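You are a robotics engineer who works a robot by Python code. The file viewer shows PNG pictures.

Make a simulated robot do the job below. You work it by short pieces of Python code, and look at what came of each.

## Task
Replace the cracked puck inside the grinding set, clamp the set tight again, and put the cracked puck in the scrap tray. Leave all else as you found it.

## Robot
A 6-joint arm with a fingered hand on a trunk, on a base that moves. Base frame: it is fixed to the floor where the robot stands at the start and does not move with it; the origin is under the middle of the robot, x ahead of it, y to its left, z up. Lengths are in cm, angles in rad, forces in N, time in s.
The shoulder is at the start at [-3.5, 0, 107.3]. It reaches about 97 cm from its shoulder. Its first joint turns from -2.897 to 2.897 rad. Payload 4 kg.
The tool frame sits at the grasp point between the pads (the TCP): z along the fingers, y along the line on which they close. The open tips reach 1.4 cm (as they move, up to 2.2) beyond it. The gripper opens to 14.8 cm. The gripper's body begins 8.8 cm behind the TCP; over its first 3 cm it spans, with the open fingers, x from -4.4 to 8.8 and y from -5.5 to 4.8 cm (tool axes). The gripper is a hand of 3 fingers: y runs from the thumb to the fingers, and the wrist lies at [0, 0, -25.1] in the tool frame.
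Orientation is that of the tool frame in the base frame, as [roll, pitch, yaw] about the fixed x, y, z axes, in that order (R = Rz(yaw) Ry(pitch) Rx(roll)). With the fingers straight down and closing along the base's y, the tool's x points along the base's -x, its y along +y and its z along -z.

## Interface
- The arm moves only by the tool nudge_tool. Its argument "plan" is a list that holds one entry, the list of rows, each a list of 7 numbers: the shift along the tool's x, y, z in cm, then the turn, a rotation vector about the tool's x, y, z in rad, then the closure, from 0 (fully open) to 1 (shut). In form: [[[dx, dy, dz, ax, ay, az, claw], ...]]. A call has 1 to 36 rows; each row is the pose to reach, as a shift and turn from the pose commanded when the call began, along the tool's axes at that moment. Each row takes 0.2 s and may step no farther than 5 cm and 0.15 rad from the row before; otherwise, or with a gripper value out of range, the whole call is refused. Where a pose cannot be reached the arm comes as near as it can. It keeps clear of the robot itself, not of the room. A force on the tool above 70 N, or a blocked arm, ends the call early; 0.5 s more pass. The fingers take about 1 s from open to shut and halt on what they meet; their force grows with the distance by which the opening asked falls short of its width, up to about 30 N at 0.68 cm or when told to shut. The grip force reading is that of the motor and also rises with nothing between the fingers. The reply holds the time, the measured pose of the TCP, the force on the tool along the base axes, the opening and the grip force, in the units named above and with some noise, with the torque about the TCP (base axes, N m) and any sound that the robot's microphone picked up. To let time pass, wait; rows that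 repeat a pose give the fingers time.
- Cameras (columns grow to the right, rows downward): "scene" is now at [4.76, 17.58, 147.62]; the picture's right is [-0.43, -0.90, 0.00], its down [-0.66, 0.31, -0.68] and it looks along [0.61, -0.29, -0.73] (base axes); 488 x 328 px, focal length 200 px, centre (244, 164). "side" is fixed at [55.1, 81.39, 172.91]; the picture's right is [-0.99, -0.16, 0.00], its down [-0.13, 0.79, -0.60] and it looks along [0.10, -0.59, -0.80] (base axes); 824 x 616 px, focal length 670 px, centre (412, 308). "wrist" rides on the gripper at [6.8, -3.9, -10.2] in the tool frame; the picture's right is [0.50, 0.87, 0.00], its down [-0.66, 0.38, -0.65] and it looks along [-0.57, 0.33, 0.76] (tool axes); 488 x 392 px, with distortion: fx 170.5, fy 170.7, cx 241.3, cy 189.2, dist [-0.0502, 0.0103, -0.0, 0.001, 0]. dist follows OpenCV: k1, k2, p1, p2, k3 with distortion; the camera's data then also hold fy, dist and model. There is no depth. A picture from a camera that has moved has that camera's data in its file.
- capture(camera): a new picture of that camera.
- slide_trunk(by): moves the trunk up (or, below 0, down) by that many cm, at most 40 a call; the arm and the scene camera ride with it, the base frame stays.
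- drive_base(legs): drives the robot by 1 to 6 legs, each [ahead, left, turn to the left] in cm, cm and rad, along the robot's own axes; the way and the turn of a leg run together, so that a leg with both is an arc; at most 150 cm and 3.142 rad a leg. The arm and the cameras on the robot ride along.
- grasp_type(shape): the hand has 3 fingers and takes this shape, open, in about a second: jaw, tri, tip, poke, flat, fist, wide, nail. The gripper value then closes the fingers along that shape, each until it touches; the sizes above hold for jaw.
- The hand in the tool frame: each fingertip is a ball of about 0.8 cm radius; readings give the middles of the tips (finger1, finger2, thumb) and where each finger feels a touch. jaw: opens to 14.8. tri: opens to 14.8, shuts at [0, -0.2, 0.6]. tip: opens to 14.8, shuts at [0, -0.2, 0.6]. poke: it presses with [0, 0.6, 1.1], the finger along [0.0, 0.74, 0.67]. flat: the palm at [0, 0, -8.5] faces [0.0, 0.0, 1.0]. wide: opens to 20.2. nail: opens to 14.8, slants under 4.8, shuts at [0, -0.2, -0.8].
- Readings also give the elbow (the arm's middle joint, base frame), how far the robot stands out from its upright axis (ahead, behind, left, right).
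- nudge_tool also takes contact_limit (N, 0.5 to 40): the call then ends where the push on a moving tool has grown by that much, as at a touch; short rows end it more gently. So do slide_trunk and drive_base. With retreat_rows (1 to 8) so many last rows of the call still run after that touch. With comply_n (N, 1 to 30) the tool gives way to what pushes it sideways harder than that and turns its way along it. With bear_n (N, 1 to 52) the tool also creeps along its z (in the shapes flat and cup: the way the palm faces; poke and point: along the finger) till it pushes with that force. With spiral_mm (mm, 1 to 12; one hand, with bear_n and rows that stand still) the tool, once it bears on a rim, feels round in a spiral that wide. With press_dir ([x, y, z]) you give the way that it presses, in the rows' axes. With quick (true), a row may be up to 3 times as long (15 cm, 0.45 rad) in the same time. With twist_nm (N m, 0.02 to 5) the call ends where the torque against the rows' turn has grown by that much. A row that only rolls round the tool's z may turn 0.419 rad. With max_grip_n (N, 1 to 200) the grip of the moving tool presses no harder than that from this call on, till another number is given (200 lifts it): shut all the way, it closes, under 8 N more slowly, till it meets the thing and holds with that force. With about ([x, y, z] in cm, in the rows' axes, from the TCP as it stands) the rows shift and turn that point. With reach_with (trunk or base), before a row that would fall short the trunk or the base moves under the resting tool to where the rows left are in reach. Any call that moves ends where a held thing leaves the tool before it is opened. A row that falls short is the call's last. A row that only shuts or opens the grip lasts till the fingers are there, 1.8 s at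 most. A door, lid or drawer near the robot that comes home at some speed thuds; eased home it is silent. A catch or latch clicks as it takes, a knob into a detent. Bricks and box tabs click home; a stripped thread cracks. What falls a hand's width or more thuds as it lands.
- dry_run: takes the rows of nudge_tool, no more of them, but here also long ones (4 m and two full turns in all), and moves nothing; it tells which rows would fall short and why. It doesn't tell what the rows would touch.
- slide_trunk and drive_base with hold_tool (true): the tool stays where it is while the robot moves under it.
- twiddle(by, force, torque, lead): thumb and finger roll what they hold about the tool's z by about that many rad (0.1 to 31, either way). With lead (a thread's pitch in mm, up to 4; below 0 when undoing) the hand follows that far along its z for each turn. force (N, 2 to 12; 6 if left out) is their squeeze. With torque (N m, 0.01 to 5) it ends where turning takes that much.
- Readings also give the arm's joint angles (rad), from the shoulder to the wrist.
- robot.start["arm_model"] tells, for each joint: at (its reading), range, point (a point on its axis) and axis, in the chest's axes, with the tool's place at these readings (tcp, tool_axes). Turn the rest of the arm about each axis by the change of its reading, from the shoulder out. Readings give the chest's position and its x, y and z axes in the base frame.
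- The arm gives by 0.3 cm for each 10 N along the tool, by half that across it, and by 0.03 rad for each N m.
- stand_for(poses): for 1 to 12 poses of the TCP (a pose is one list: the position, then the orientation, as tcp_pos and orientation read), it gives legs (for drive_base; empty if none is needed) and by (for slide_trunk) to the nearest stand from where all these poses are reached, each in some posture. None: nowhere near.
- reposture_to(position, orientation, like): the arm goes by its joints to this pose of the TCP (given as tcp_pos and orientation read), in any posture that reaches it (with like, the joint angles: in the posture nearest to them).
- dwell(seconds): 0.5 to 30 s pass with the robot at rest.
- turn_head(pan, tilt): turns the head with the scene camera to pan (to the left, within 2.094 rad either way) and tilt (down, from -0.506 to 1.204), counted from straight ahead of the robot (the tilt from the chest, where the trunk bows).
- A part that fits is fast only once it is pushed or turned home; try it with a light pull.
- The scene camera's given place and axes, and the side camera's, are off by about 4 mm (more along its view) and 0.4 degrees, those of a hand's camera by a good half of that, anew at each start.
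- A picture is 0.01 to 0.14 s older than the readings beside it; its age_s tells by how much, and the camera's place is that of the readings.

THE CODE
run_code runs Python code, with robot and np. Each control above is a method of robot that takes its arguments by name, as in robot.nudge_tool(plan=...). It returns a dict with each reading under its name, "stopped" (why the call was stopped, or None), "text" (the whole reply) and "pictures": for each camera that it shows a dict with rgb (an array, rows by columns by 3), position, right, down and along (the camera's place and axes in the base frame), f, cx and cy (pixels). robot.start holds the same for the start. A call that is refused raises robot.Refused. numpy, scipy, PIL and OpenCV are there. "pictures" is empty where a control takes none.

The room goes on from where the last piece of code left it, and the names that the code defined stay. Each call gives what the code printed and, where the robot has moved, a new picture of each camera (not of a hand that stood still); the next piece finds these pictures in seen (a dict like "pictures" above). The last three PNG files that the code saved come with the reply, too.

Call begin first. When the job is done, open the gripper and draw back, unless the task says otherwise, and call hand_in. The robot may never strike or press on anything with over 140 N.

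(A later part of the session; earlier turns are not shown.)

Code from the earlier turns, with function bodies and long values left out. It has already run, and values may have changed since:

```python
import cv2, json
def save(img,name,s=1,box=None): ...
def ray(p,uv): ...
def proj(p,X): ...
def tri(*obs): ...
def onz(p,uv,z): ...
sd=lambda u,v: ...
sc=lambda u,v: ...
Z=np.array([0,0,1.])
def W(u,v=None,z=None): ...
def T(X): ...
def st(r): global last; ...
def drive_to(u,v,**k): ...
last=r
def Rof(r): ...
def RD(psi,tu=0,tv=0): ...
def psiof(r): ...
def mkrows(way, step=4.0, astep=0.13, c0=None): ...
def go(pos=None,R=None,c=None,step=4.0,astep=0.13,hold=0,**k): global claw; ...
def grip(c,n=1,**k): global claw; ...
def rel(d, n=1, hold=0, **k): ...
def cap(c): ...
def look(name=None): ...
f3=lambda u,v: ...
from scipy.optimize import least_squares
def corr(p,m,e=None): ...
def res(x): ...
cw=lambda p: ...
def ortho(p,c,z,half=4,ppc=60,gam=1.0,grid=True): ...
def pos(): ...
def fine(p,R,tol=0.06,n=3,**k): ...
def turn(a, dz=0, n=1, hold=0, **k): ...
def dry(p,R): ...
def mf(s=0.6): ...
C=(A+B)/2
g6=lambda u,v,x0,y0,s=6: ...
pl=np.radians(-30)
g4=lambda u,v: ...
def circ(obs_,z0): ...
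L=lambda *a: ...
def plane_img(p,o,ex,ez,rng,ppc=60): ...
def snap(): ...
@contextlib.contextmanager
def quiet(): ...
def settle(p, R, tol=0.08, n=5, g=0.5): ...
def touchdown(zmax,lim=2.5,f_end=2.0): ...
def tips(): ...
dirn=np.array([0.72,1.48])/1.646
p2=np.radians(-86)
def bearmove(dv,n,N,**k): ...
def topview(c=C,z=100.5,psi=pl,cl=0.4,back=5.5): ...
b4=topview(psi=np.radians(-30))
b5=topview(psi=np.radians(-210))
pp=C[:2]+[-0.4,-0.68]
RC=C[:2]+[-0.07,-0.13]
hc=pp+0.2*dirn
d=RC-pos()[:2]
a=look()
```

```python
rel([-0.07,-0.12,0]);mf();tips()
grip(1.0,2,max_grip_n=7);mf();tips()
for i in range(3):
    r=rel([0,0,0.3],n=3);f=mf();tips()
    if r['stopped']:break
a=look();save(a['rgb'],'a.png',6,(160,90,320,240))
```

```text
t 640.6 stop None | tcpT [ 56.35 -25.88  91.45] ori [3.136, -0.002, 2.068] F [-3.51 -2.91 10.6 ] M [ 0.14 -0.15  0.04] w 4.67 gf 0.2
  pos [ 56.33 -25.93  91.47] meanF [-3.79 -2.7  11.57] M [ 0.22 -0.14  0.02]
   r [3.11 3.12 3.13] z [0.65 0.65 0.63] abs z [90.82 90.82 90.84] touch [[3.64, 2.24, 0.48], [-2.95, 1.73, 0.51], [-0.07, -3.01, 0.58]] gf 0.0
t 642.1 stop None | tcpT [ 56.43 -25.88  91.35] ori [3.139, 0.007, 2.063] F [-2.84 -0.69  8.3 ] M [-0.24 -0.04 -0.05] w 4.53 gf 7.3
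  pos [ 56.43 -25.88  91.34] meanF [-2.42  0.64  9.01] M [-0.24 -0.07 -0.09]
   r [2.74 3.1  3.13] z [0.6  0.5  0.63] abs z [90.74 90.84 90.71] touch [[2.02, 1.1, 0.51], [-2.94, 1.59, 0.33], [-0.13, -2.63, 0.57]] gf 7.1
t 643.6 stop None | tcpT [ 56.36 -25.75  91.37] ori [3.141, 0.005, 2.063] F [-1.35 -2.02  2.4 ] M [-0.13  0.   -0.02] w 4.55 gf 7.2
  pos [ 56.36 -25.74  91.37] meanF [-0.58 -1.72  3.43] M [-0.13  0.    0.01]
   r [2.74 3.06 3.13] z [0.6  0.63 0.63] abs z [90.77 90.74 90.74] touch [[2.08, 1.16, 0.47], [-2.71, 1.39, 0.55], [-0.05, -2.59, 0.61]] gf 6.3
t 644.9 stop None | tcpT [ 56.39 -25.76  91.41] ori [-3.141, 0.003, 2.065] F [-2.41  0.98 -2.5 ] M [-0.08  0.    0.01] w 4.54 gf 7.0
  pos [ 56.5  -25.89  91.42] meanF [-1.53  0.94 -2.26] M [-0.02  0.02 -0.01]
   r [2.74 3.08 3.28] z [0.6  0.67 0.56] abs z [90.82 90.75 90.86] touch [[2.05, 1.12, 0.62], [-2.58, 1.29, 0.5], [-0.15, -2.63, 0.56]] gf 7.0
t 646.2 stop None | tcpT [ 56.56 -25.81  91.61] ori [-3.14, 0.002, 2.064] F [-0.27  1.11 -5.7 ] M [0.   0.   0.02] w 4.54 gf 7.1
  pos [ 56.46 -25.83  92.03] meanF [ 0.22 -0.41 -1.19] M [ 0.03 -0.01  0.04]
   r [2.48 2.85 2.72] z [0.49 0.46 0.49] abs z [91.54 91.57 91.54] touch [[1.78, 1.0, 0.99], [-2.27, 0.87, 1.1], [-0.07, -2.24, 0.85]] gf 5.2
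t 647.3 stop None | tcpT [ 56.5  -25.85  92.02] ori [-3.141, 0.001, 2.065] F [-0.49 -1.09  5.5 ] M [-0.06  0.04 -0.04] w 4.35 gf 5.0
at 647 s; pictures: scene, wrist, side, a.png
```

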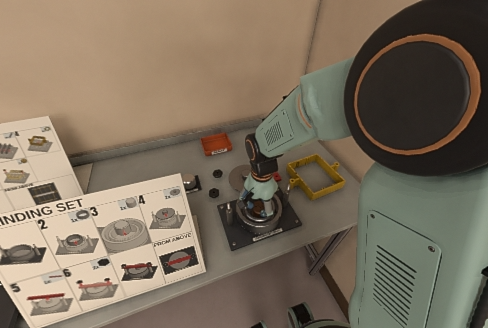

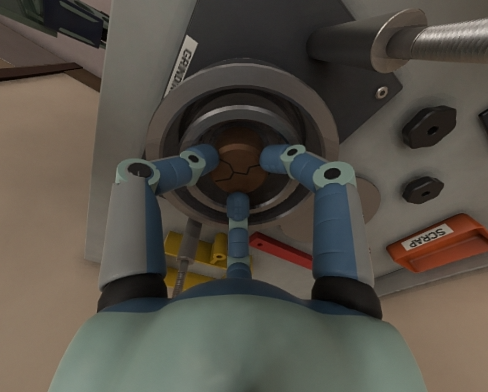

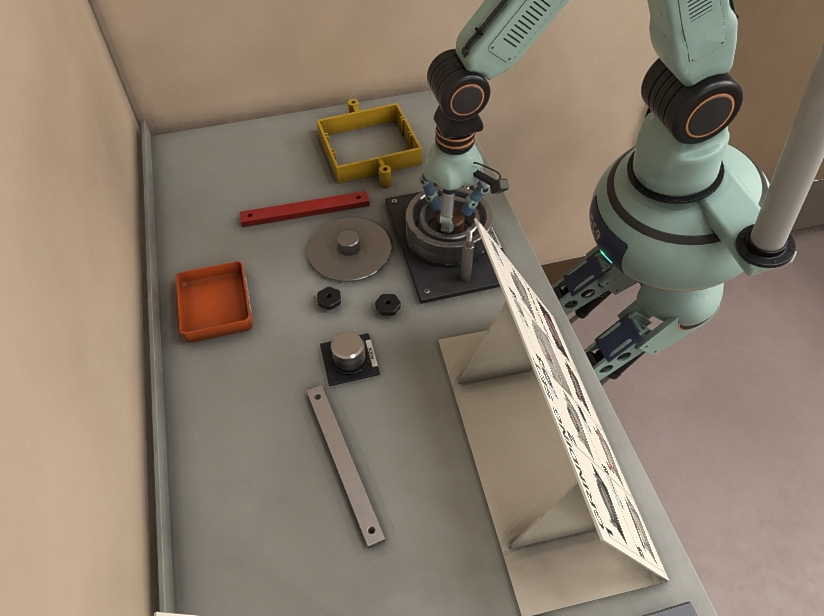

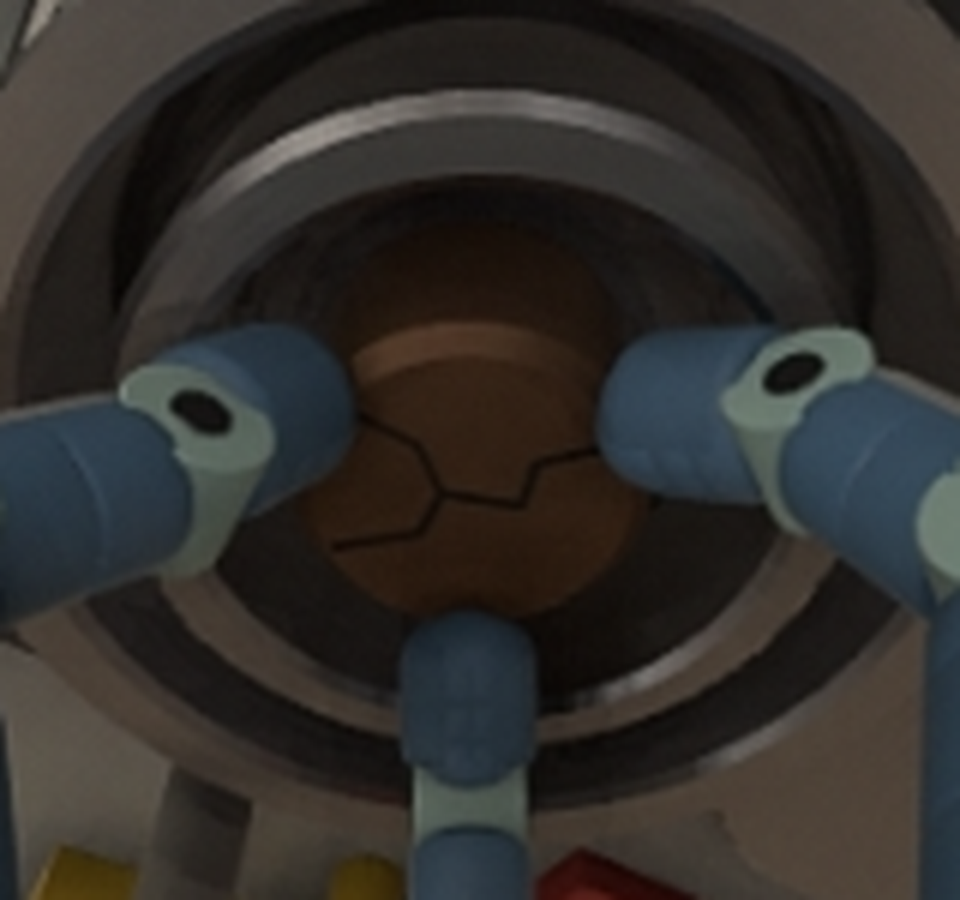

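```python
grip(0.66,2);rel([0,0,0.6],n=2);grip(0.68,3);tips()
print(settle([56.42,-25.88,92.5],p2))
touchdown(1.4,lim=3,f_end=3);tips()
bearmove([0,0],8,12);f=mf();tips()
```

```text
t 649.3 stop None | tcpT [ 56.54 -25.89  92.17] ori [-3.141, 0.003, 2.065] F [-0.06  0.36 -0.4 ] M [-0.   -0.01 -0.02] w 5.18 gf 0.0
t 650.0 stop None | tcpT [ 56.46 -25.68  92.43] ori [-3.141, 0.003, 2.065] F [-0.92  0.63 -0.1 ] M [0.   0.01 0.01] w 5.18 gf 0.1
t 651.0 stop None | tcpT [ 56.48 -25.68  92.4 ] ori [-3.141, 0.003, 2.065] F [-0.22 -0.01  0.3 ] M [0.05 0.01 0.01] w 4.72 gf 0.0
   r [3.18 3.14 3.24] z [0.54 0.48 0.64] abs z [91.86 91.92 91.76] touch None gf 0.0
[ 56.43 -25.81  92.36]
touch at [ 56.37 -26.07  91.37] F [0.7  0.68 3.85] tips [[2.63, 1.61, 0.56], [-2.75, 1.55, 0.64], [0.0, -3.19, 0.53]] touch [[1.96, 1.24, 0.54], [-2.89, 1.59, 0.5], [-0.15, -3.24, 0.52]] ball bottom 89.99333333333334
   r [3.08 3.16 3.19] z [0.56 0.64 0.53] abs z [90.81 90.73 90.84] touch [[1.96, 1.24, 0.54], [-2.89, 1.59, 0.5], [-0.15, -3.24, 0.52]] gf 5.4
t 665.8 stop None | tcpT [ 56.33 -25.94  91.25] ori [3.139, 0.008, 2.065] F [ 0.3   0.41 11.5 ] M [-0.17 -0.1  -0.06] w 4.88 gf 6.0
  pos [ 56.34 -25.93  91.25] meanF [-0.06  0.15 11.01] M [-0.2  -0.03 -0.05]
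   r [2.91 3.07 3.19] z [0.47 0.57 0.53] abs z [90.78 90.68 90.72] touch [[2.12, 1.31, 0.47], [-2.89, 1.56, 0.31], [-0.04, -2.95, 0.46]] gf 5.9
at 666 s; pictures: scene, wrist, side
```

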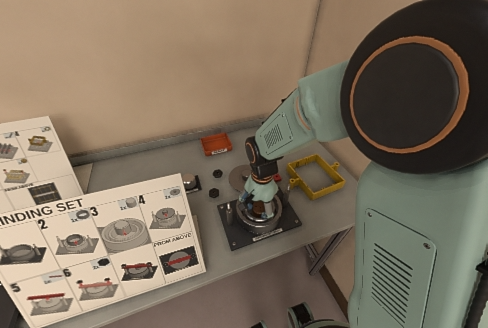

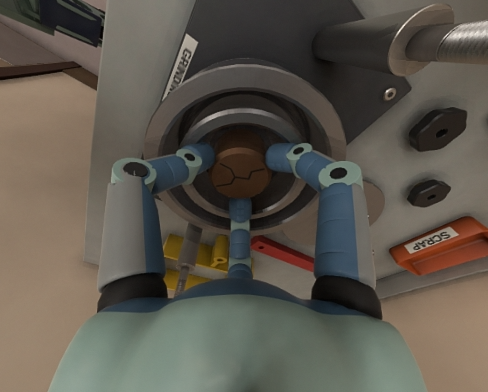

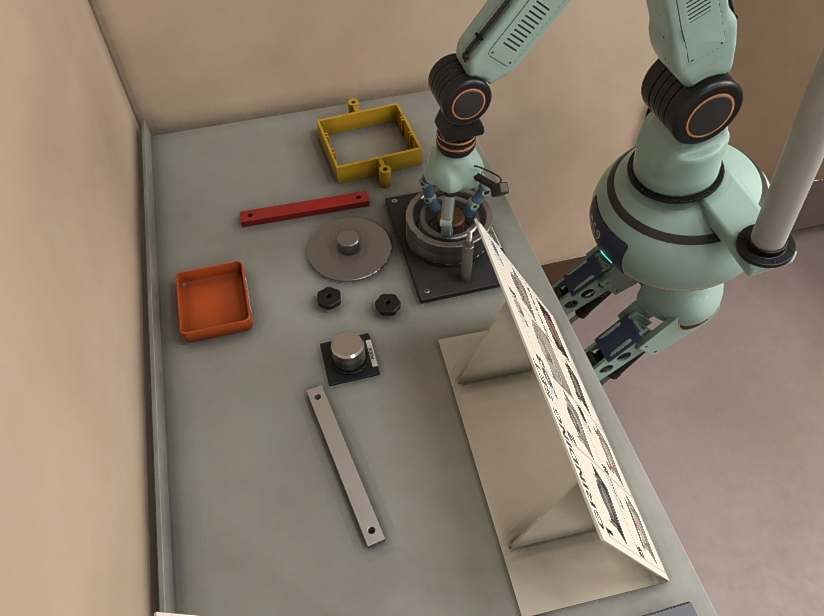

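```python
grip(1.0,2,max_grip_n=15);mf();tips()
q0=look()
r=rel([0,0,1.4],n=10);f=mf();tips()
q1=look()
f=mf(3);tips()
q2=look()
save(np.hstack([x['rgb'][120:220,190:290] for x in (q0,q1,q2)]),'a.png',5)
```

```text
t 667.0 stop None | tcpT [ 56.34 -25.93  91.22] ori [3.139, 0.008, 2.064] F [-0.66  0.73 10.7 ] M [-0.23 -0.06 -0.02] w 4.79 gf 15.4
  pos [ 56.33 -25.93  91.22] meanF [-0.16  0.45 10.01] M [-0.18 -0.07 -0.05]
   r [2.91 2.97 3.01] z [0.47 0.45 0.5 ] abs z [90.75 90.77 90.72] touch [[1.95, 1.17, 0.51], [-2.6, 1.46, 0.42], [-0.13, -2.46, 0.48]] gf 15.3
t 668.2 stop None | tcpT [ 56.33 -25.93  91.22] ori [3.139, 0.008, 2.064] F [ 0.02  0.54 10.1 ] M [-0.18 -0.07 -0.05] w 4.79 gf 14.9
t 670.5 stop None | tcpT [ 56.33 -26.01  92.33] ori [-3.141, 0.002, 2.065] F [-0.62 -0.16 -6.1 ] M [ 0.   -0.02  0.  ] w 4.65 gf 15.0
  pos [ 56.31 -26.01  92.29] meanF [-0.06 -0.13 -5.76] M [-0.03 -0.02  0.04]
   r [2.86 3.19 3.01] z [0.52 0.59 0.5 ] abs z [91.77 91.7  91.79] touch [[1.99, 1.25, 0.5], [-2.25, 1.18, 0.65], [-0.1, -2.51, 0.5]] gf 15.0
t 671.6 stop None | tcpT [ 56.31 -26.01  92.29] ori [-3.139, 0.002, 2.065] F [-0.46  0.43 -6.8 ] M [ 0.01 -0.02 -0.01] w 4.66 gf 15.3
  pos [ 56.31 -26.01  92.28] meanF [-0.02  0.08 -5.82] M [ 0.01 -0.03 -0.01]
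   r [2.87 3.03 3.01] z [0.46 0.66 0.5 ] abs z [91.82 91.62 91.78] touch [[2.04, 1.15, 0.52], [-2.25, 1.25, 0.59], [-0.13, -2.43, 0.47]] gf 15.1
t 675.1 stop None | tcpT [ 56.3  -26.01  92.28] ori [-3.139, 0.002, 2.065] F [ 0.64 -0.29 -6.5 ] M [0.   0.01 0.03] w 4.67 gf 14.6
at 675 s; pictures: scene, wrist, side, a.png
```

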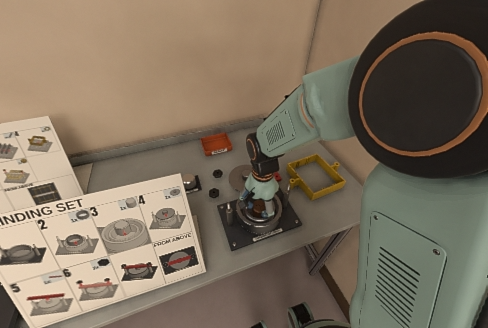

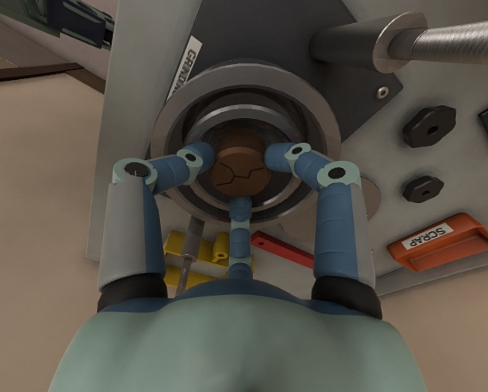

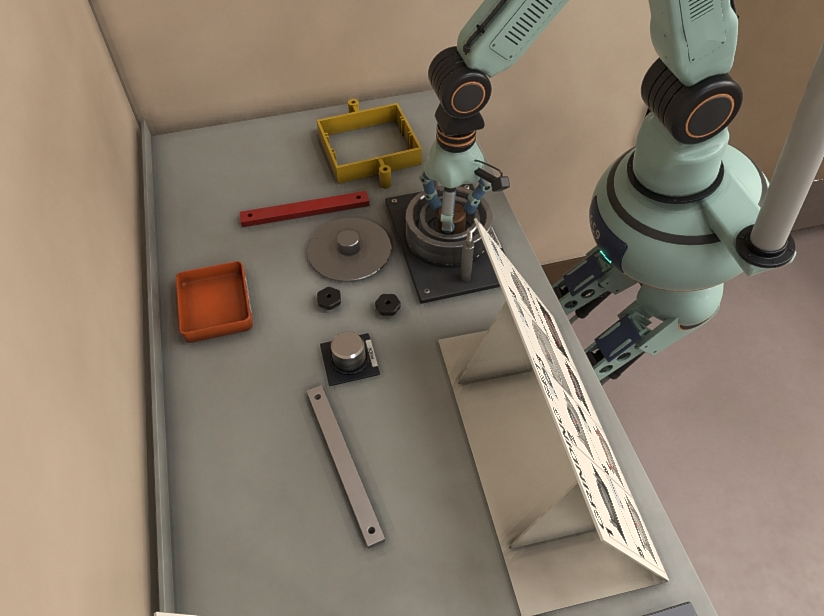

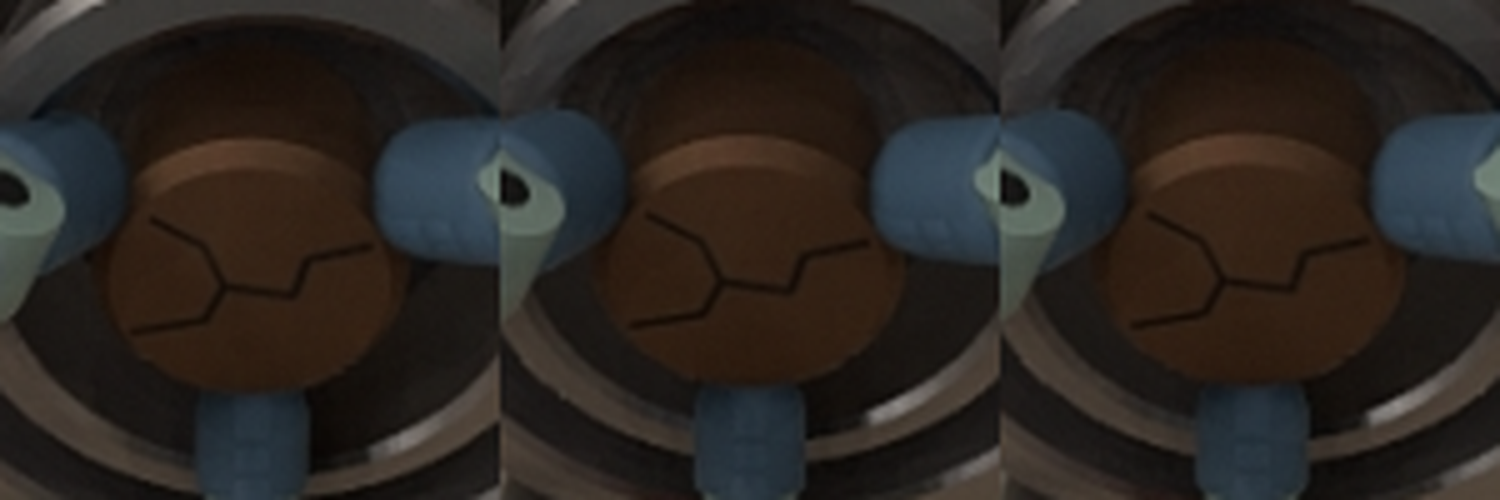

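```python
r=rel([0,0,4.5],n=12);f=mf();tips();assert f[2]<-4.5
r=rel([5.6,0.15,0],n=10);f=mf();tips();assert f[2]<-4.5
r=rel([0,0,-1.6],n=16,contact_limit=4);f=mf();tips()
for i in range(6):
    if f[2]>-1:break
    r=rel([0,0,-0.08]);f=mf()
save(cap('side')['rgb'],'a.png',8,(380,140,510,280))
```

```text
t 678.0 stop None | tcpT [ 56.33 -26.    96.8 ] ori [-3.139, 0.002, 2.065] F [-0.58 -0.07 -5.8 ] M [ 0.02 -0.01  0.01] w 4.63 gf 14.9
  pos [ 56.34 -26.01  96.83] meanF [-0.02 -0.1  -5.93] M [0.02 0.04 0.  ]
   r [2.91 3.02 3.01] z [0.5  0.57 0.5 ] abs z [96.33 96.26 96.33] touch [[1.98, 1.23, 0.52], [-2.28, 1.19, 0.55], [-0.1, -2.48, 0.58]] gf 14.5
t 681.0 stop None | tcpT [ 61.99 -25.84  96.87] ori [-3.139, 0.002, 2.065] F [-0.64  0.29 -6.6 ] M [-0.03  0.03  0.01] w 4.63 gf 15.2
  pos [ 62.   -25.83  96.88] meanF [-0.16  0.15 -5.85] M [-0.02  0.01  0.  ]
   r [2.91 3.02 3.01] z [0.5  0.57 0.5 ] abs z [96.38 96.31 96.38] touch [[2.07, 1.16, 0.46], [-2.16, 1.24, 0.71], [-0.07, -2.57, 0.59]] gf 14.8
t 683.9 stop stopped in row 9: the force on the tool changed by as much as was asked; the commanded pose now lies on the row's line, as far along as the tool got | tcpT [ 61.89 -25.85  96.26] ori [-3.141, 0.002, 2.065] F [-0.45 -1.   -0.9 ] M [-0.03 -0.02 -0.02] w 2.65 gf 14.7
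  pos [ 61.97 -25.9   96.21] meanF [0.13 0.11 0.03] M [-0.01 -0.02  0.01]
   r [1.16 1.13 1.01] z [0.56 0.55 0.66] abs z [95.65 95.66 95.55] touch None gf 0.1
at 685 s; pictures: scene, wrist, side, a.png
```

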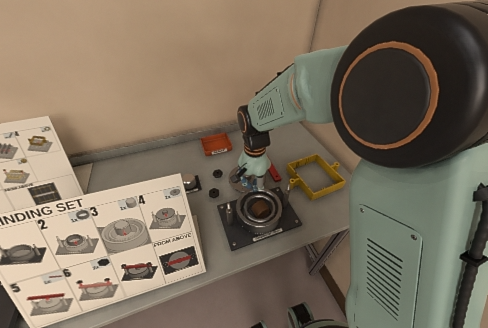

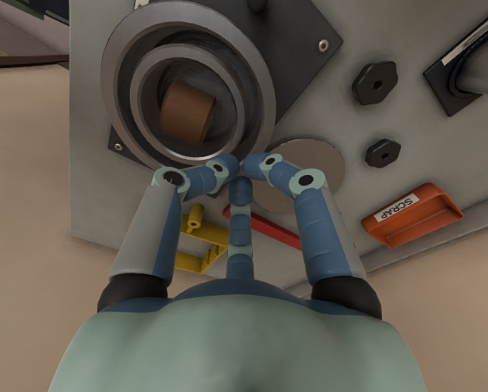

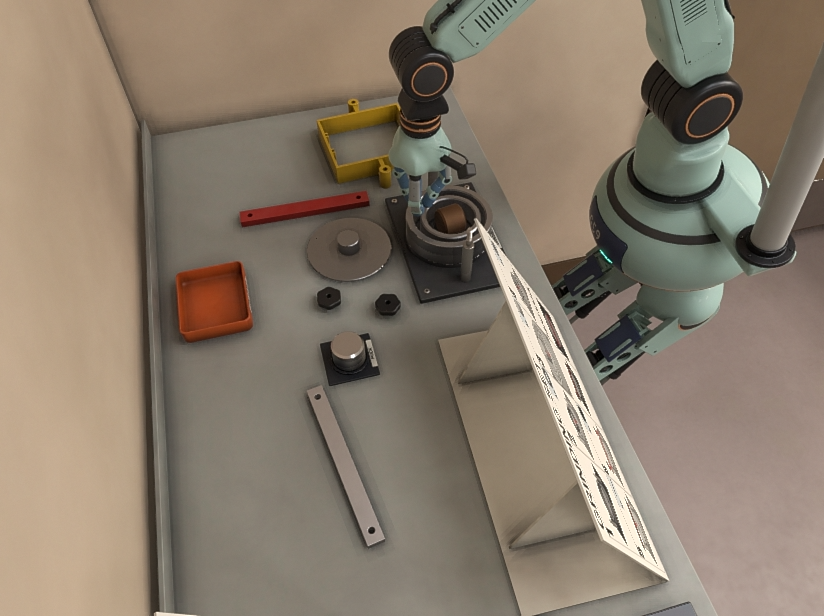

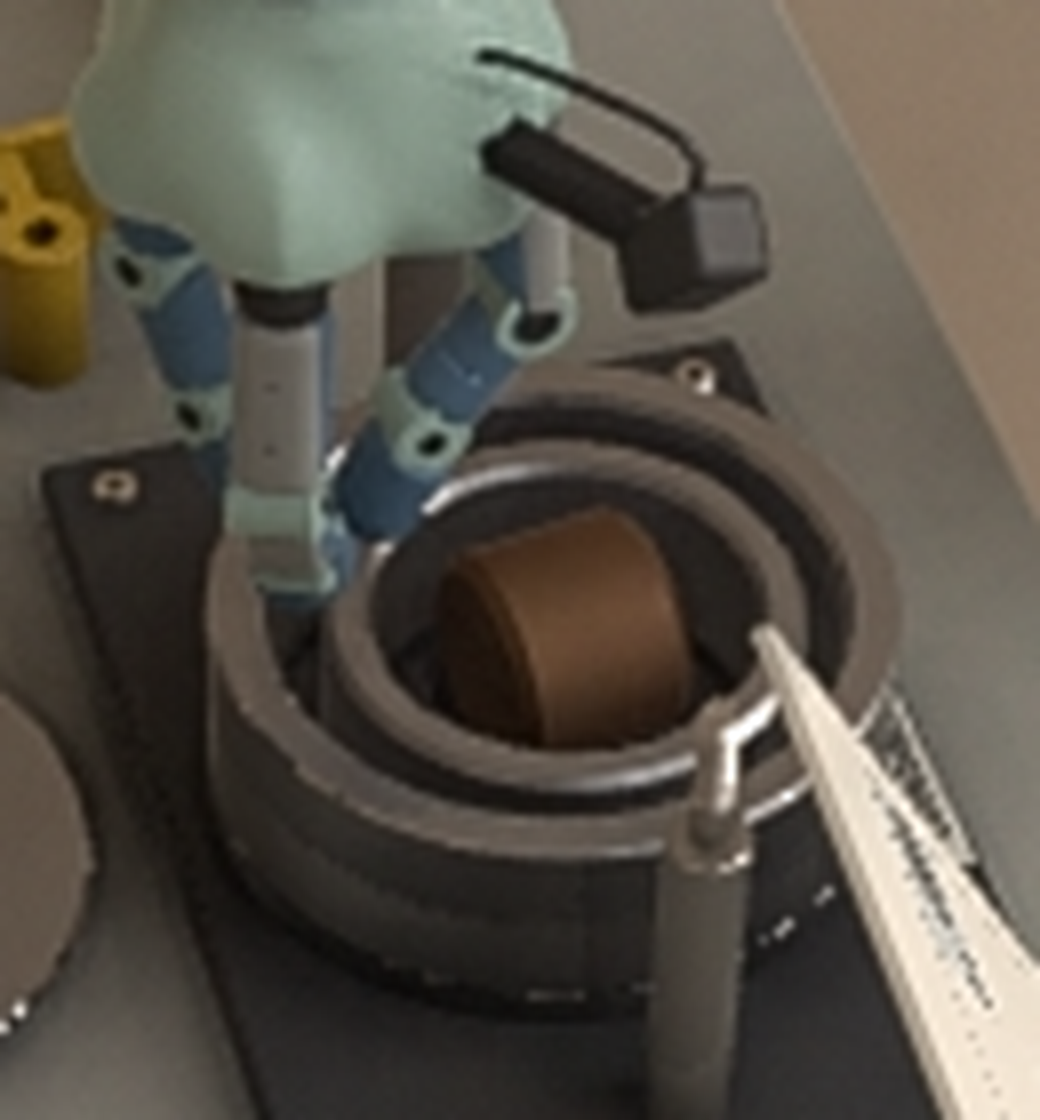

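```python
print(last['text'][-300:])
with quiet():
    rel([0,0,4],n=3);go([C[0]+3,C[1],101],None,0.4)
b6=topview(psi=np.radians(-30),back=7,z=101)
b7=topview(psi=np.radians(-120),back=5,z=101)
b8=topview(psi=np.radians(-210),back=7,z=101)
save(np.hstack([ortho(cw(x),C,89.4,6,45,.7) for x in (b6,b7,b8)]),'a.png')
save(np.hstack([ortho(cw(x),C,91.25,6,45,.7) for x in (b6,b7,b8)]),'b.png')
```

```text
-10.57, 140.89]
trunk travel left (down, up): [-22.5, 9.2]
robot x, y, heading: [29.22, -16.46, 0.422]
stands out: [47.0, 30.2, 35.6, 26.0]
chest position: [23.23, -18.92, 107.78]
chest axes: [[0.899, 0.4042, -0.1686], [-0.4101, 0.9121, 0.0], [0.1538, 0.0691, 0.9857]]
head pan, tilt: [-0.351, 0.801]
at 696 s; pictures: scene, wrist, side, a.png, b.png
```

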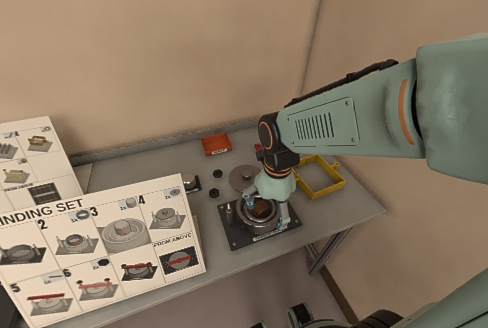

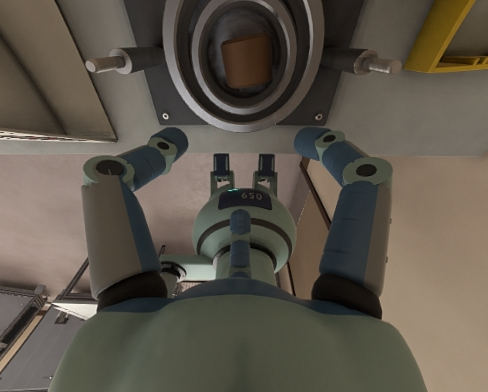

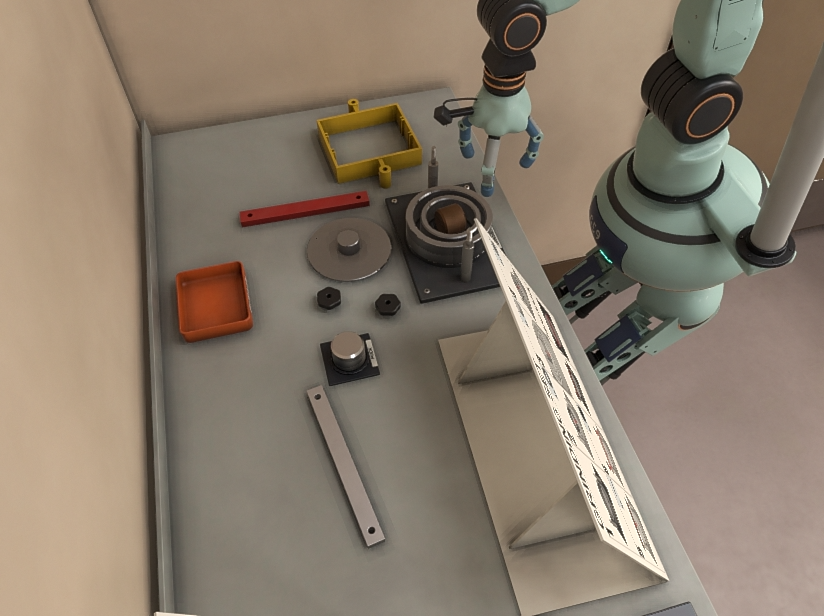

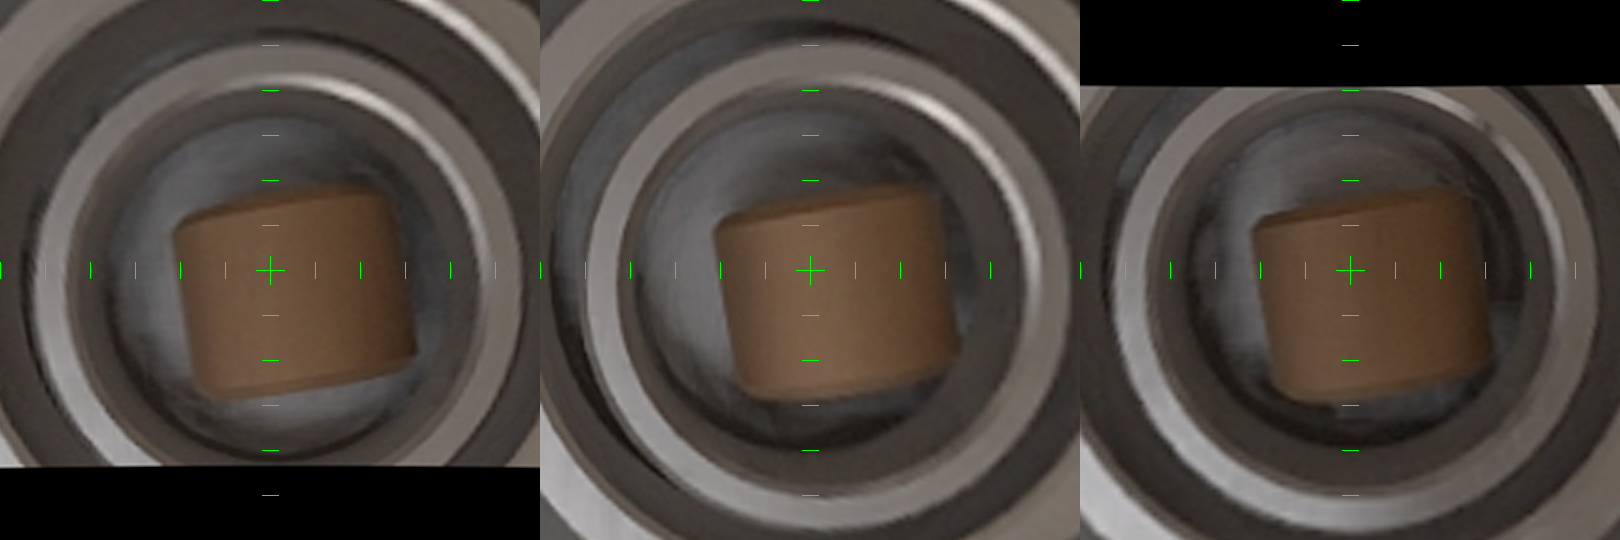

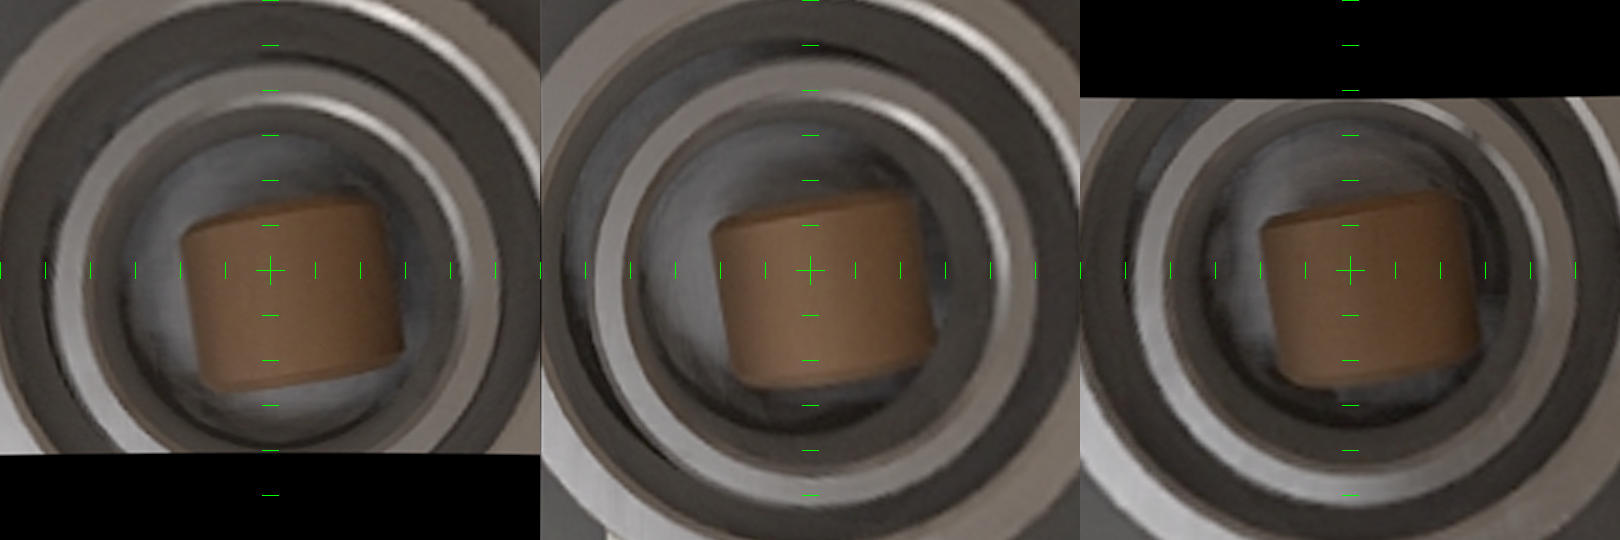

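```python
def brown(img):
    f=cv2.GaussianBlur(img.astype('f4'),(0,0),0.6);s=(f[...,0]-f[...,2])/(f[...,0]+1)
    return s
def outline(p,c):
    s=brown(p['rgb']);S4=cv2.resize(s,None,fx=4,fy=4,interpolation=cv2.INTER_CUBIC);m=(S4>0.37).astype('u1')
    n,lab=cv2.connectedComponents(m);uv=(proj(p,W(c))[0]*4+1.5).astype(int);m=(lab==lab[uv[1],uv[0]]).astype('u1')
    ct=max(cv2.findContours(m,cv2.RETR_EXTERNAL,cv2.CHAIN_APPROX_NONE)[0],key=len)[:,0]
    return (ct-1.5)/4
def lying(x):
    cu,cv_,cz,a,Rr,Lh=x;ax=np.array([np.cos(a),np.sin(a),0]);la=np.array([-np.sin(a),np.cos(a),0]);t=np.linspace(0,2*np.pi,90)[:,None]
    ring=np.cos(t)*la+np.sin(t)*Z
    return W(np.vstack([np.array([cu,cv_,cz])+s*ax*l+ring*r for s in(1,-1) for l,r in((Lh,Rr-.28),(Lh-.28,Rr))]))
dirs=np.stack([np.cos(np.linspace(0,2*np.pi,48,endpoint=False)),np.sin(np.linspace(0,2*np.pi,48,endpoint=False))])
def fitlying(ps_,x0):
    ols=[(cw(p),(outline(cw(p),x0[:3])@dirs).max(0)) for p in ps_]
    s=least_squares(lambda x:np.concatenate([(proj(p,lying(x))@dirs).max(0)-o for p,o in ols]+[[(x[2]-89.4)/.3,(x[4]-2.38)/.05]]),x0,loss='soft_l1')
    print(s.x,np.degrees(s.x[3]),np.std(s.fun));return s.x
LP=fitlying([b6,b7,b8],[C[0]-.5,C[1]-.5,89.4,0.16,2.38,2.1])
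print(LP[:2]-C[:2])
def ringfit(p,c0,z=91.25):
    im=ortho(cw(p),c0,z,6,40,1,False).astype('f4').mean(2)
    return im
save(np.hstack([cv2.circle(cv2.circle(ortho(cw(x),C[:2]+[-.35,-.18],91.25,6,45,.7),(270,270),int(4.25*45),(255,0,0),1),(270,270),int(4.8*45),(255,0,0),1) for x in (b6,b7,b8)]),'a.png')
```

```text
[ 56.15 -26.37  89.56   0.18   2.41   2.02] 10.031781155478361 0.7244107364028428
[-0.49 -0.54]
at 696 s; pictures: a.png
```

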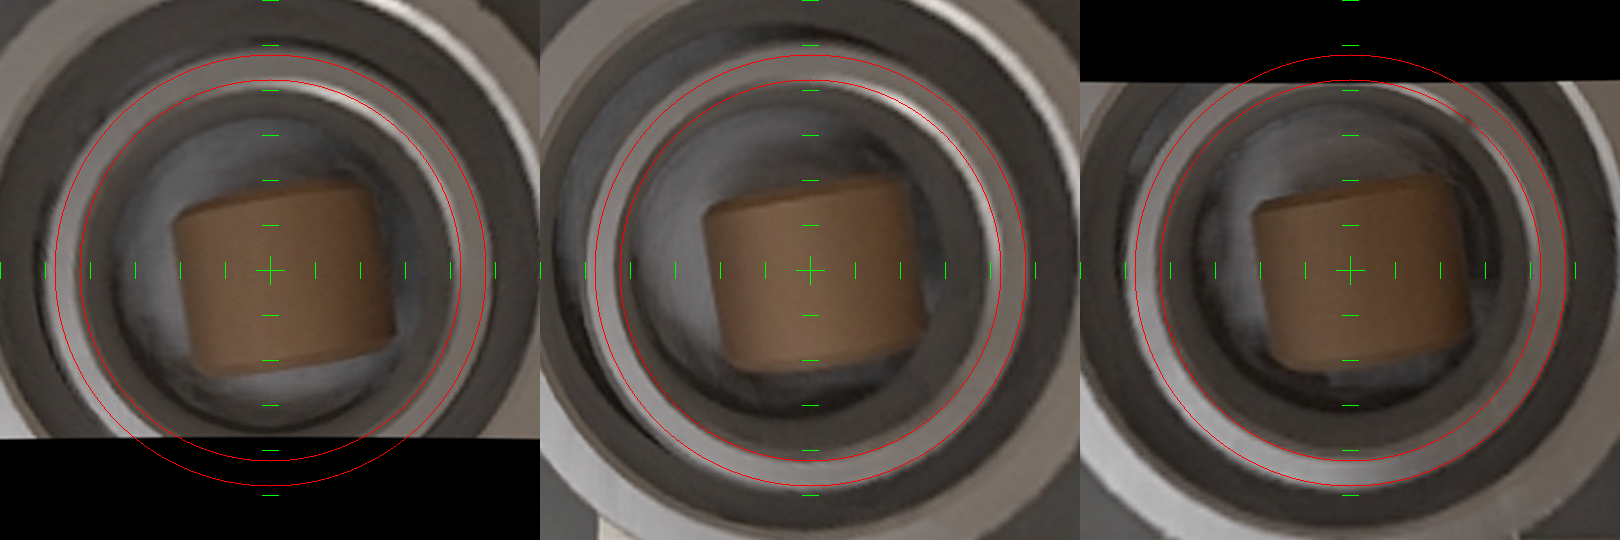

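```python
ax=np.array([np.cos(LP[3]),np.sin(LP[3])]);yl=np.array([ax[1],-ax[0]])
RC=C[:2]+[-0.33,-0.15];p3=LP[3]-np.pi
hc=RC-0.2*ax-0.15*yl
with quiet():
    go([*hc,100.5],p3,0.5);grip(0.655,3);go([*hc,95],p3,step=2);go([*hc,93.8],p3,step=1,contact_limit=4);settle([*hc,93.8],p3)
tips();print(pos(),hc,np.degrees(psiof(last)))
touchdown(2.6,lim=3,f_end=2);tips()
a=look();save(a['rgb'],'a.png',6,(160,90,320,240))
def rpt():
    d=pos()[:2]-LP[:2];print('   hand rel. puck: along',round(d@ax,2),'lateral',round(d@yl,2),np.array(last['fingertips']).tolist())
rpt()
```

```text
r [3.34 3.35 3.45] z [0.6  0.62 0.54] abs z [93.18 93.16 93.24] touch None gf 0.1
[ 56.05 -25.69  93.78] [ 56.08 -25.86] -169.63614464697608
touch at [ 56.17 -26.01  91.86] F [ 1.77 -2.77  4.83] tips [[2.87, 1.71, 0.6], [-2.86, 1.69, 0.57], [0.01, -3.28, 0.66]] touch [None, [-3.66, 2.09, 0.79], [-0.21, -3.91, 0.79]] ball bottom 90.45
   r [3.34 3.32 3.28] z [0.6  0.57 0.66] abs z [91.26 91.29 91.2 ] touch [None, [-3.66, 2.09, 0.79], [-0.21, -3.91, 0.79]] gf 0.1
t 714.2 stop None | tcpT [ 56.17 -26.01  91.85] ori [-3.137, 0.004, 0.601] F [ 2.24 -3.54  4.3 ] M [0.08 0.06 0.03] w 5.1 gf 0.2
   hand rel. puck: along 0.09 lateral -0.35 [[2.87, 1.71, 0.6], [-2.79, 1.63, 0.64], [0.01, -3.28, 0.66]]
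at 714 s; pictures: scene, wrist, side, a.png
```

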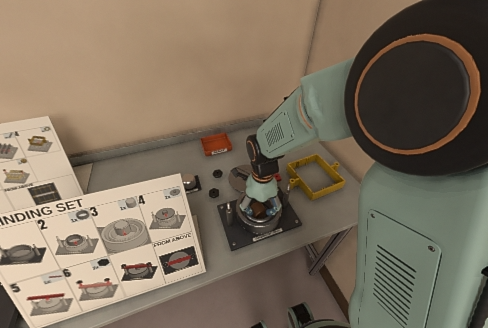

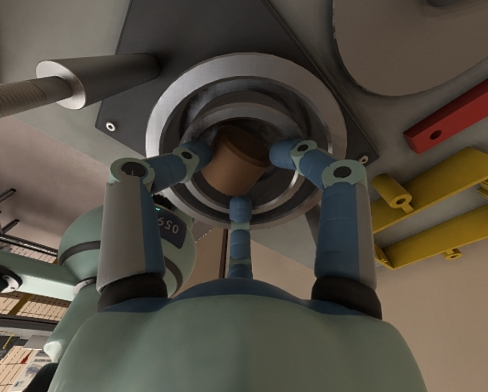

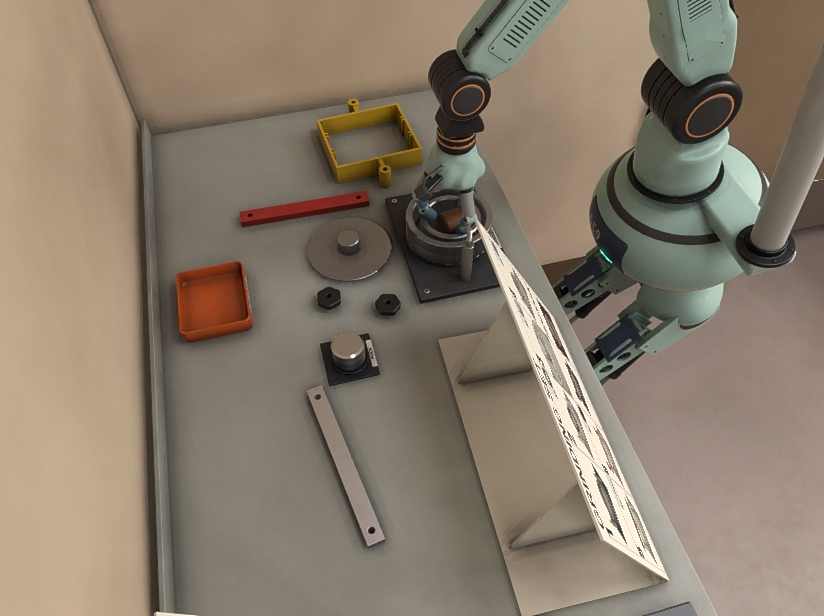

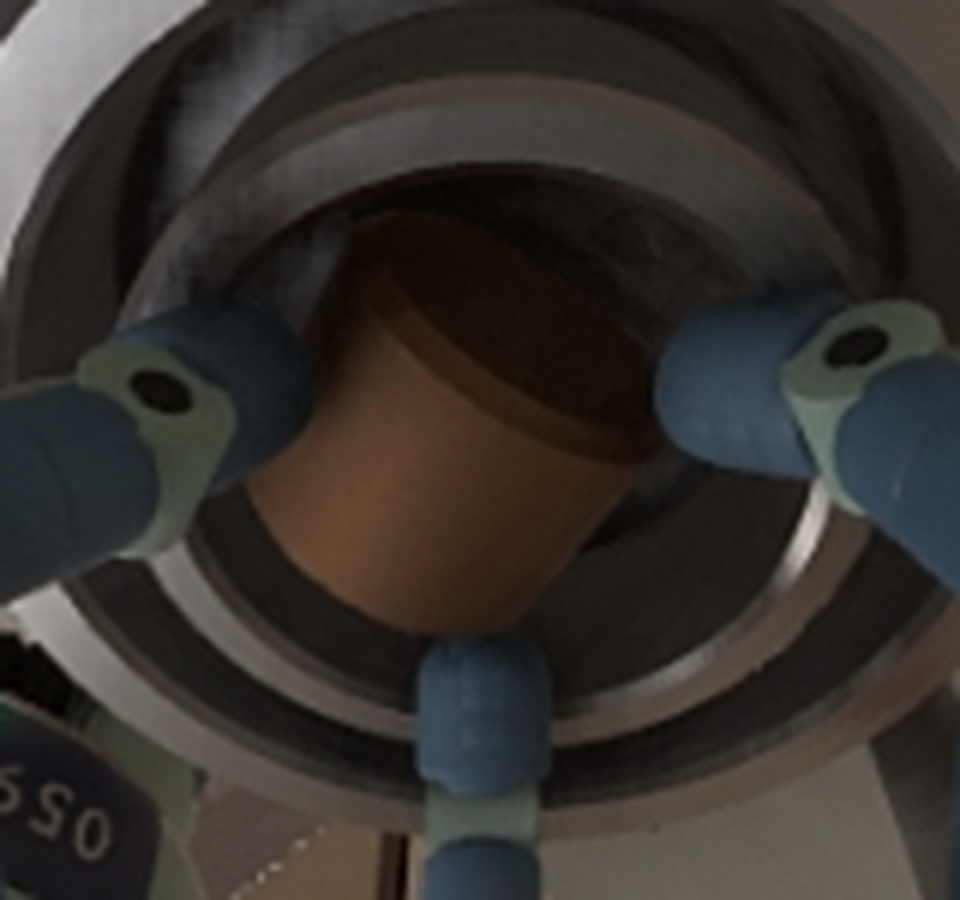

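```python
for i in range(4):
    d=-0.25*yl-0.03*ax
    r=rel([d[0],d[1],0],n=3);f=mf();tips();rpt()
    if np.linalg.norm(f)>25: break
a=look();save(a['rgb'],'a.png',6,(160,90,320,240))
save(cv2.circle(ortho(cw(a),C,91.25,7,50,.7),(350,350),int(4.25*50),(255,0,0),1),'b.png')
```

```text
t 715.3 stop None | tcpT [ 56.15 -25.63  91.85] ori [-3.139, 0.004, 0.603] F [ 1.52 -4.42  4.9 ] M [0.1  0.01 0.03] w 5.1 gf 0.0
  pos [ 56.16 -25.63  91.86] meanF [ 0.34 -3.63  4.  ] M [0.06 0.05 0.01]
   r [3.34 3.49 3.36] z [0.6  0.6  0.57] abs z [91.26 91.26 91.29] touch [None, [-3.73, 1.99, 0.8], [-0.08, -4.11, 0.89]] gf 0.1
   hand rel. puck: along 0.14 lateral -0.73 [[2.87, 1.71, 0.6], [-3.02, 1.75, 0.6], [0.03, -3.36, 0.57]]
t 716.6 stop None | tcpT [ 55.91 -25.39  91.8 ] ori [-3.139, 0.005, 0.603] F [ 1.45 -3.84  2.9 ] M [-0.01  0.04  0.01] w 5.05 gf 0.1
  pos [ 55.91 -25.39  91.79] meanF [ 0.7  -3.31  2.88] M [ 0.04  0.02 -0.01]
   r [3.34 3.39 3.29] z [0.6  0.53 0.65] abs z [91.19 91.26 91.14] touch [None, [-3.61, 2.07, 0.75], [-0.07, -4.18, 0.84]] gf 0.0
   hand rel. puck: along -0.07 lateral -1.01 [[2.87, 1.71, 0.6], [-2.95, 1.67, 0.53], [-0.03, -3.29, 0.65]]
t 718.0 stop None | tcpT [ 55.96 -25.17  91.81] ori [-3.137, 0.004, 0.603] F [ 1.67 -3.83  5.2 ] M [ 0.08  0.07 -0.01] w 5.12 gf 0.1
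  pos [ 55.96 -25.16  91.8 ] meanF [ 1.74 -4.33  5.43] M [0.13 0.07 0.  ]
   r [3.34 3.39 3.29] z [0.6  0.53 0.65] abs z [91.2  91.27 91.15] touch [None, [-3.68, 2.11, 0.73], [-0.2, -3.98, 0.79]] gf 0.0
   hand rel. puck: along 0.03 lateral -1.22 [[2.87, 1.71, 0.6], [-2.95, 1.67, 0.53], [-0.03, -3.29, 0.65]]
t 719.5 stop None | tcpT [ 55.84 -25.12  91.83] ori [-3.136, 0.002, 0.599] F [ 3.33 -3.81  6.1 ] M [ 0.06  0.07 -0.04] w 5.03 gf 0.1
  pos [ 55.83 -25.12  91.84] meanF [ 2.6  -4.16  5.2 ] M [ 0.03  0.09 -0.04]
   r [3.34 3.44 3.29] z [0.6  0.56 0.65] abs z [91.24 91.28 91.19] touch [None, [-3.72, 2.02, 0.77], [-0.11, -4.19, 0.77]] gf 0.0
   hand rel. puck: along -0.1 lateral -1.29 [[2.87, 1.71, 0.6], [-3.02, 1.64, 0.56], [-0.03, -3.29, 0.65]]
t 720.6 stop None | tcpT [ 55.83 -25.13  91.83] ori [-3.138, 0.003, 0.599] F [ 2.28 -3.22  5.5 ] M [0.01 0.08 0.01] w 4.96 gf 0.0
at 721 s; pictures: scene, wrist, side, a.png, b.png
```

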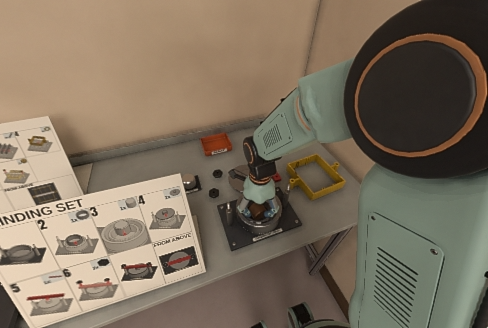

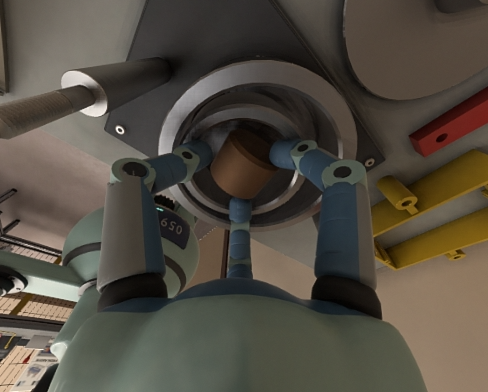

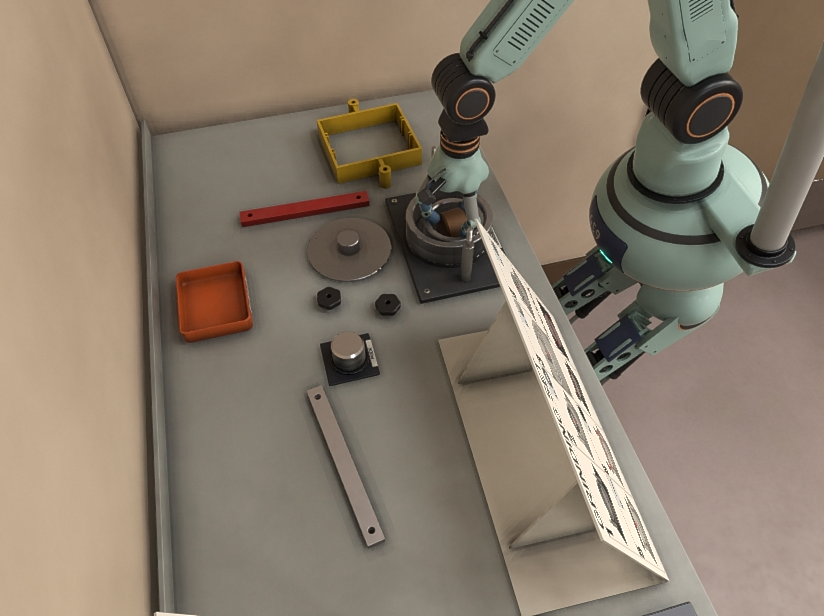

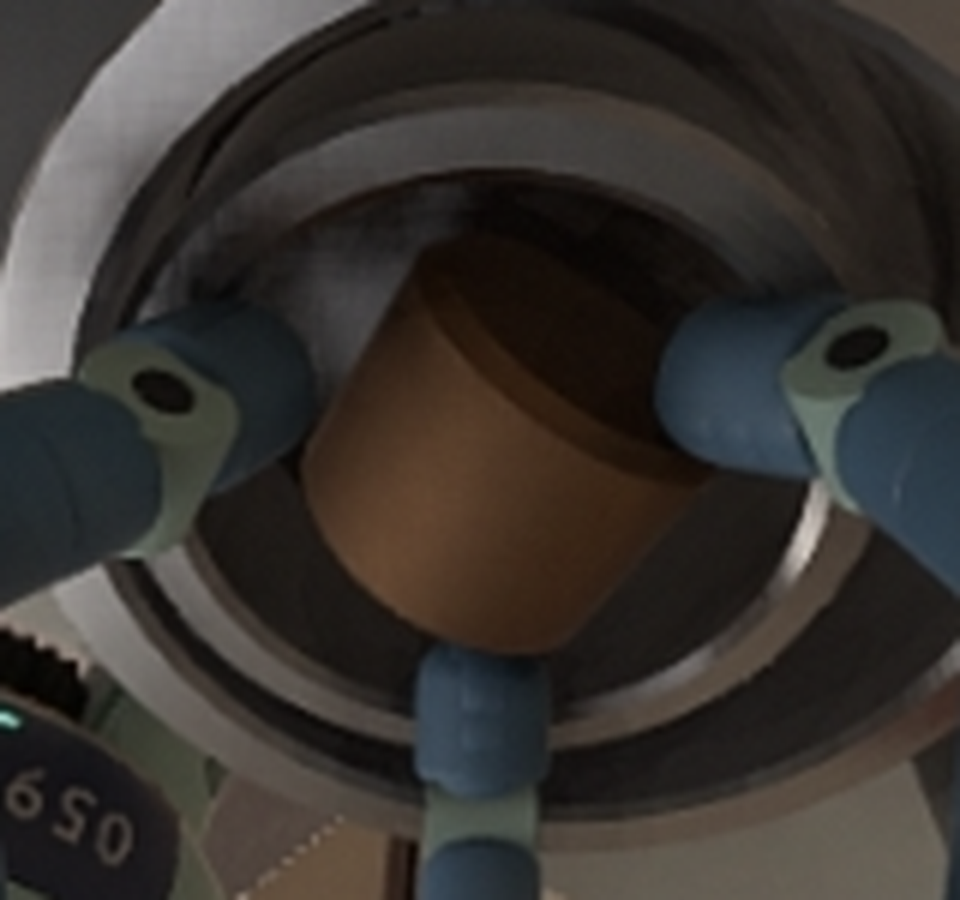

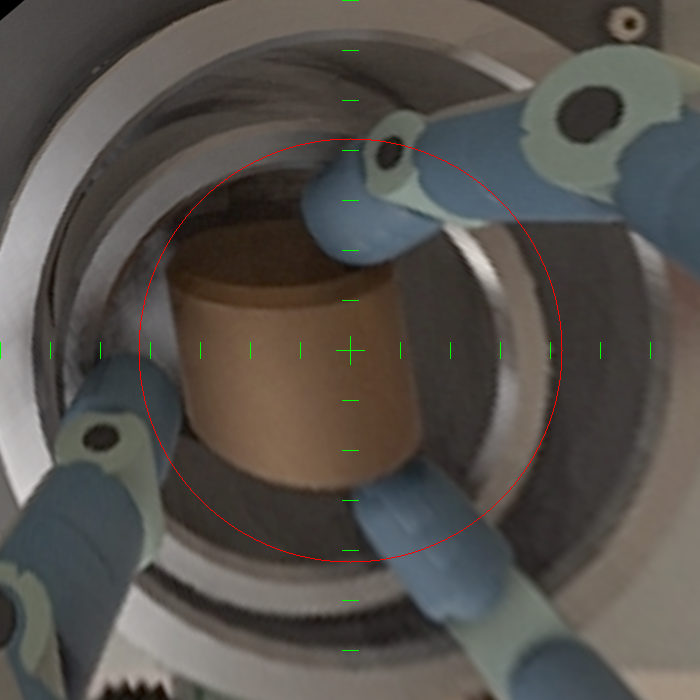

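```python
def overlay(p,sets,box=(160,90,320,240),s=6):
    im=cv2.resize(p['rgb'][box[1]:box[3],box[0]:box[2]],None,fx=s,fy=s,interpolation=cv2.INTER_CUBIC)
    im=(255*(im/255.)**.7).astype('u1')
    for X,col in sets:
        for uv in proj(cw(p),X): cv2.circle(im,tuple(int(v) for v in ((uv-box[:2]+.5)*s)),1,col,-1)
    return im
def circle(c,z,r):
    t=np.linspace(0,2*np.pi,200);return W(np.stack([c[0]+r*np.cos(t),c[1]+r*np.sin(t),np.full(200,z)],1))
def fit1(p,x0):
    o=(outline(cw(p),x0[:3])@dirs).max(0)
    s=least_squares(lambda x:(proj(cw(p),lying([x[0],x[1],89.6,x[2],2.41,2.03]))@dirs).max(0)-o,[x0[0],x0[1],x0[3]],loss='cauchy',f_scale=.5)
    return np.array([s.x[0],s.x[1],89.6,s.x[2],2.41,2.03])
LP2=fit1(a,LP);print(LP2,LP)
save(overlay(a,[(lying(LP),(255,0,0)),(lying(LP2),(0,255,0)),(circle(pos()[:2]+[0.1,-0.1],91.25,4.25),(0,255,255))]),'a.png')
```

```text
[ 56.13 -25.09  89.6    0.12   2.41   2.03] [ 56.15 -26.37  89.56   0.18   2.41   2.02]
at 721 s; pictures: a.png
```

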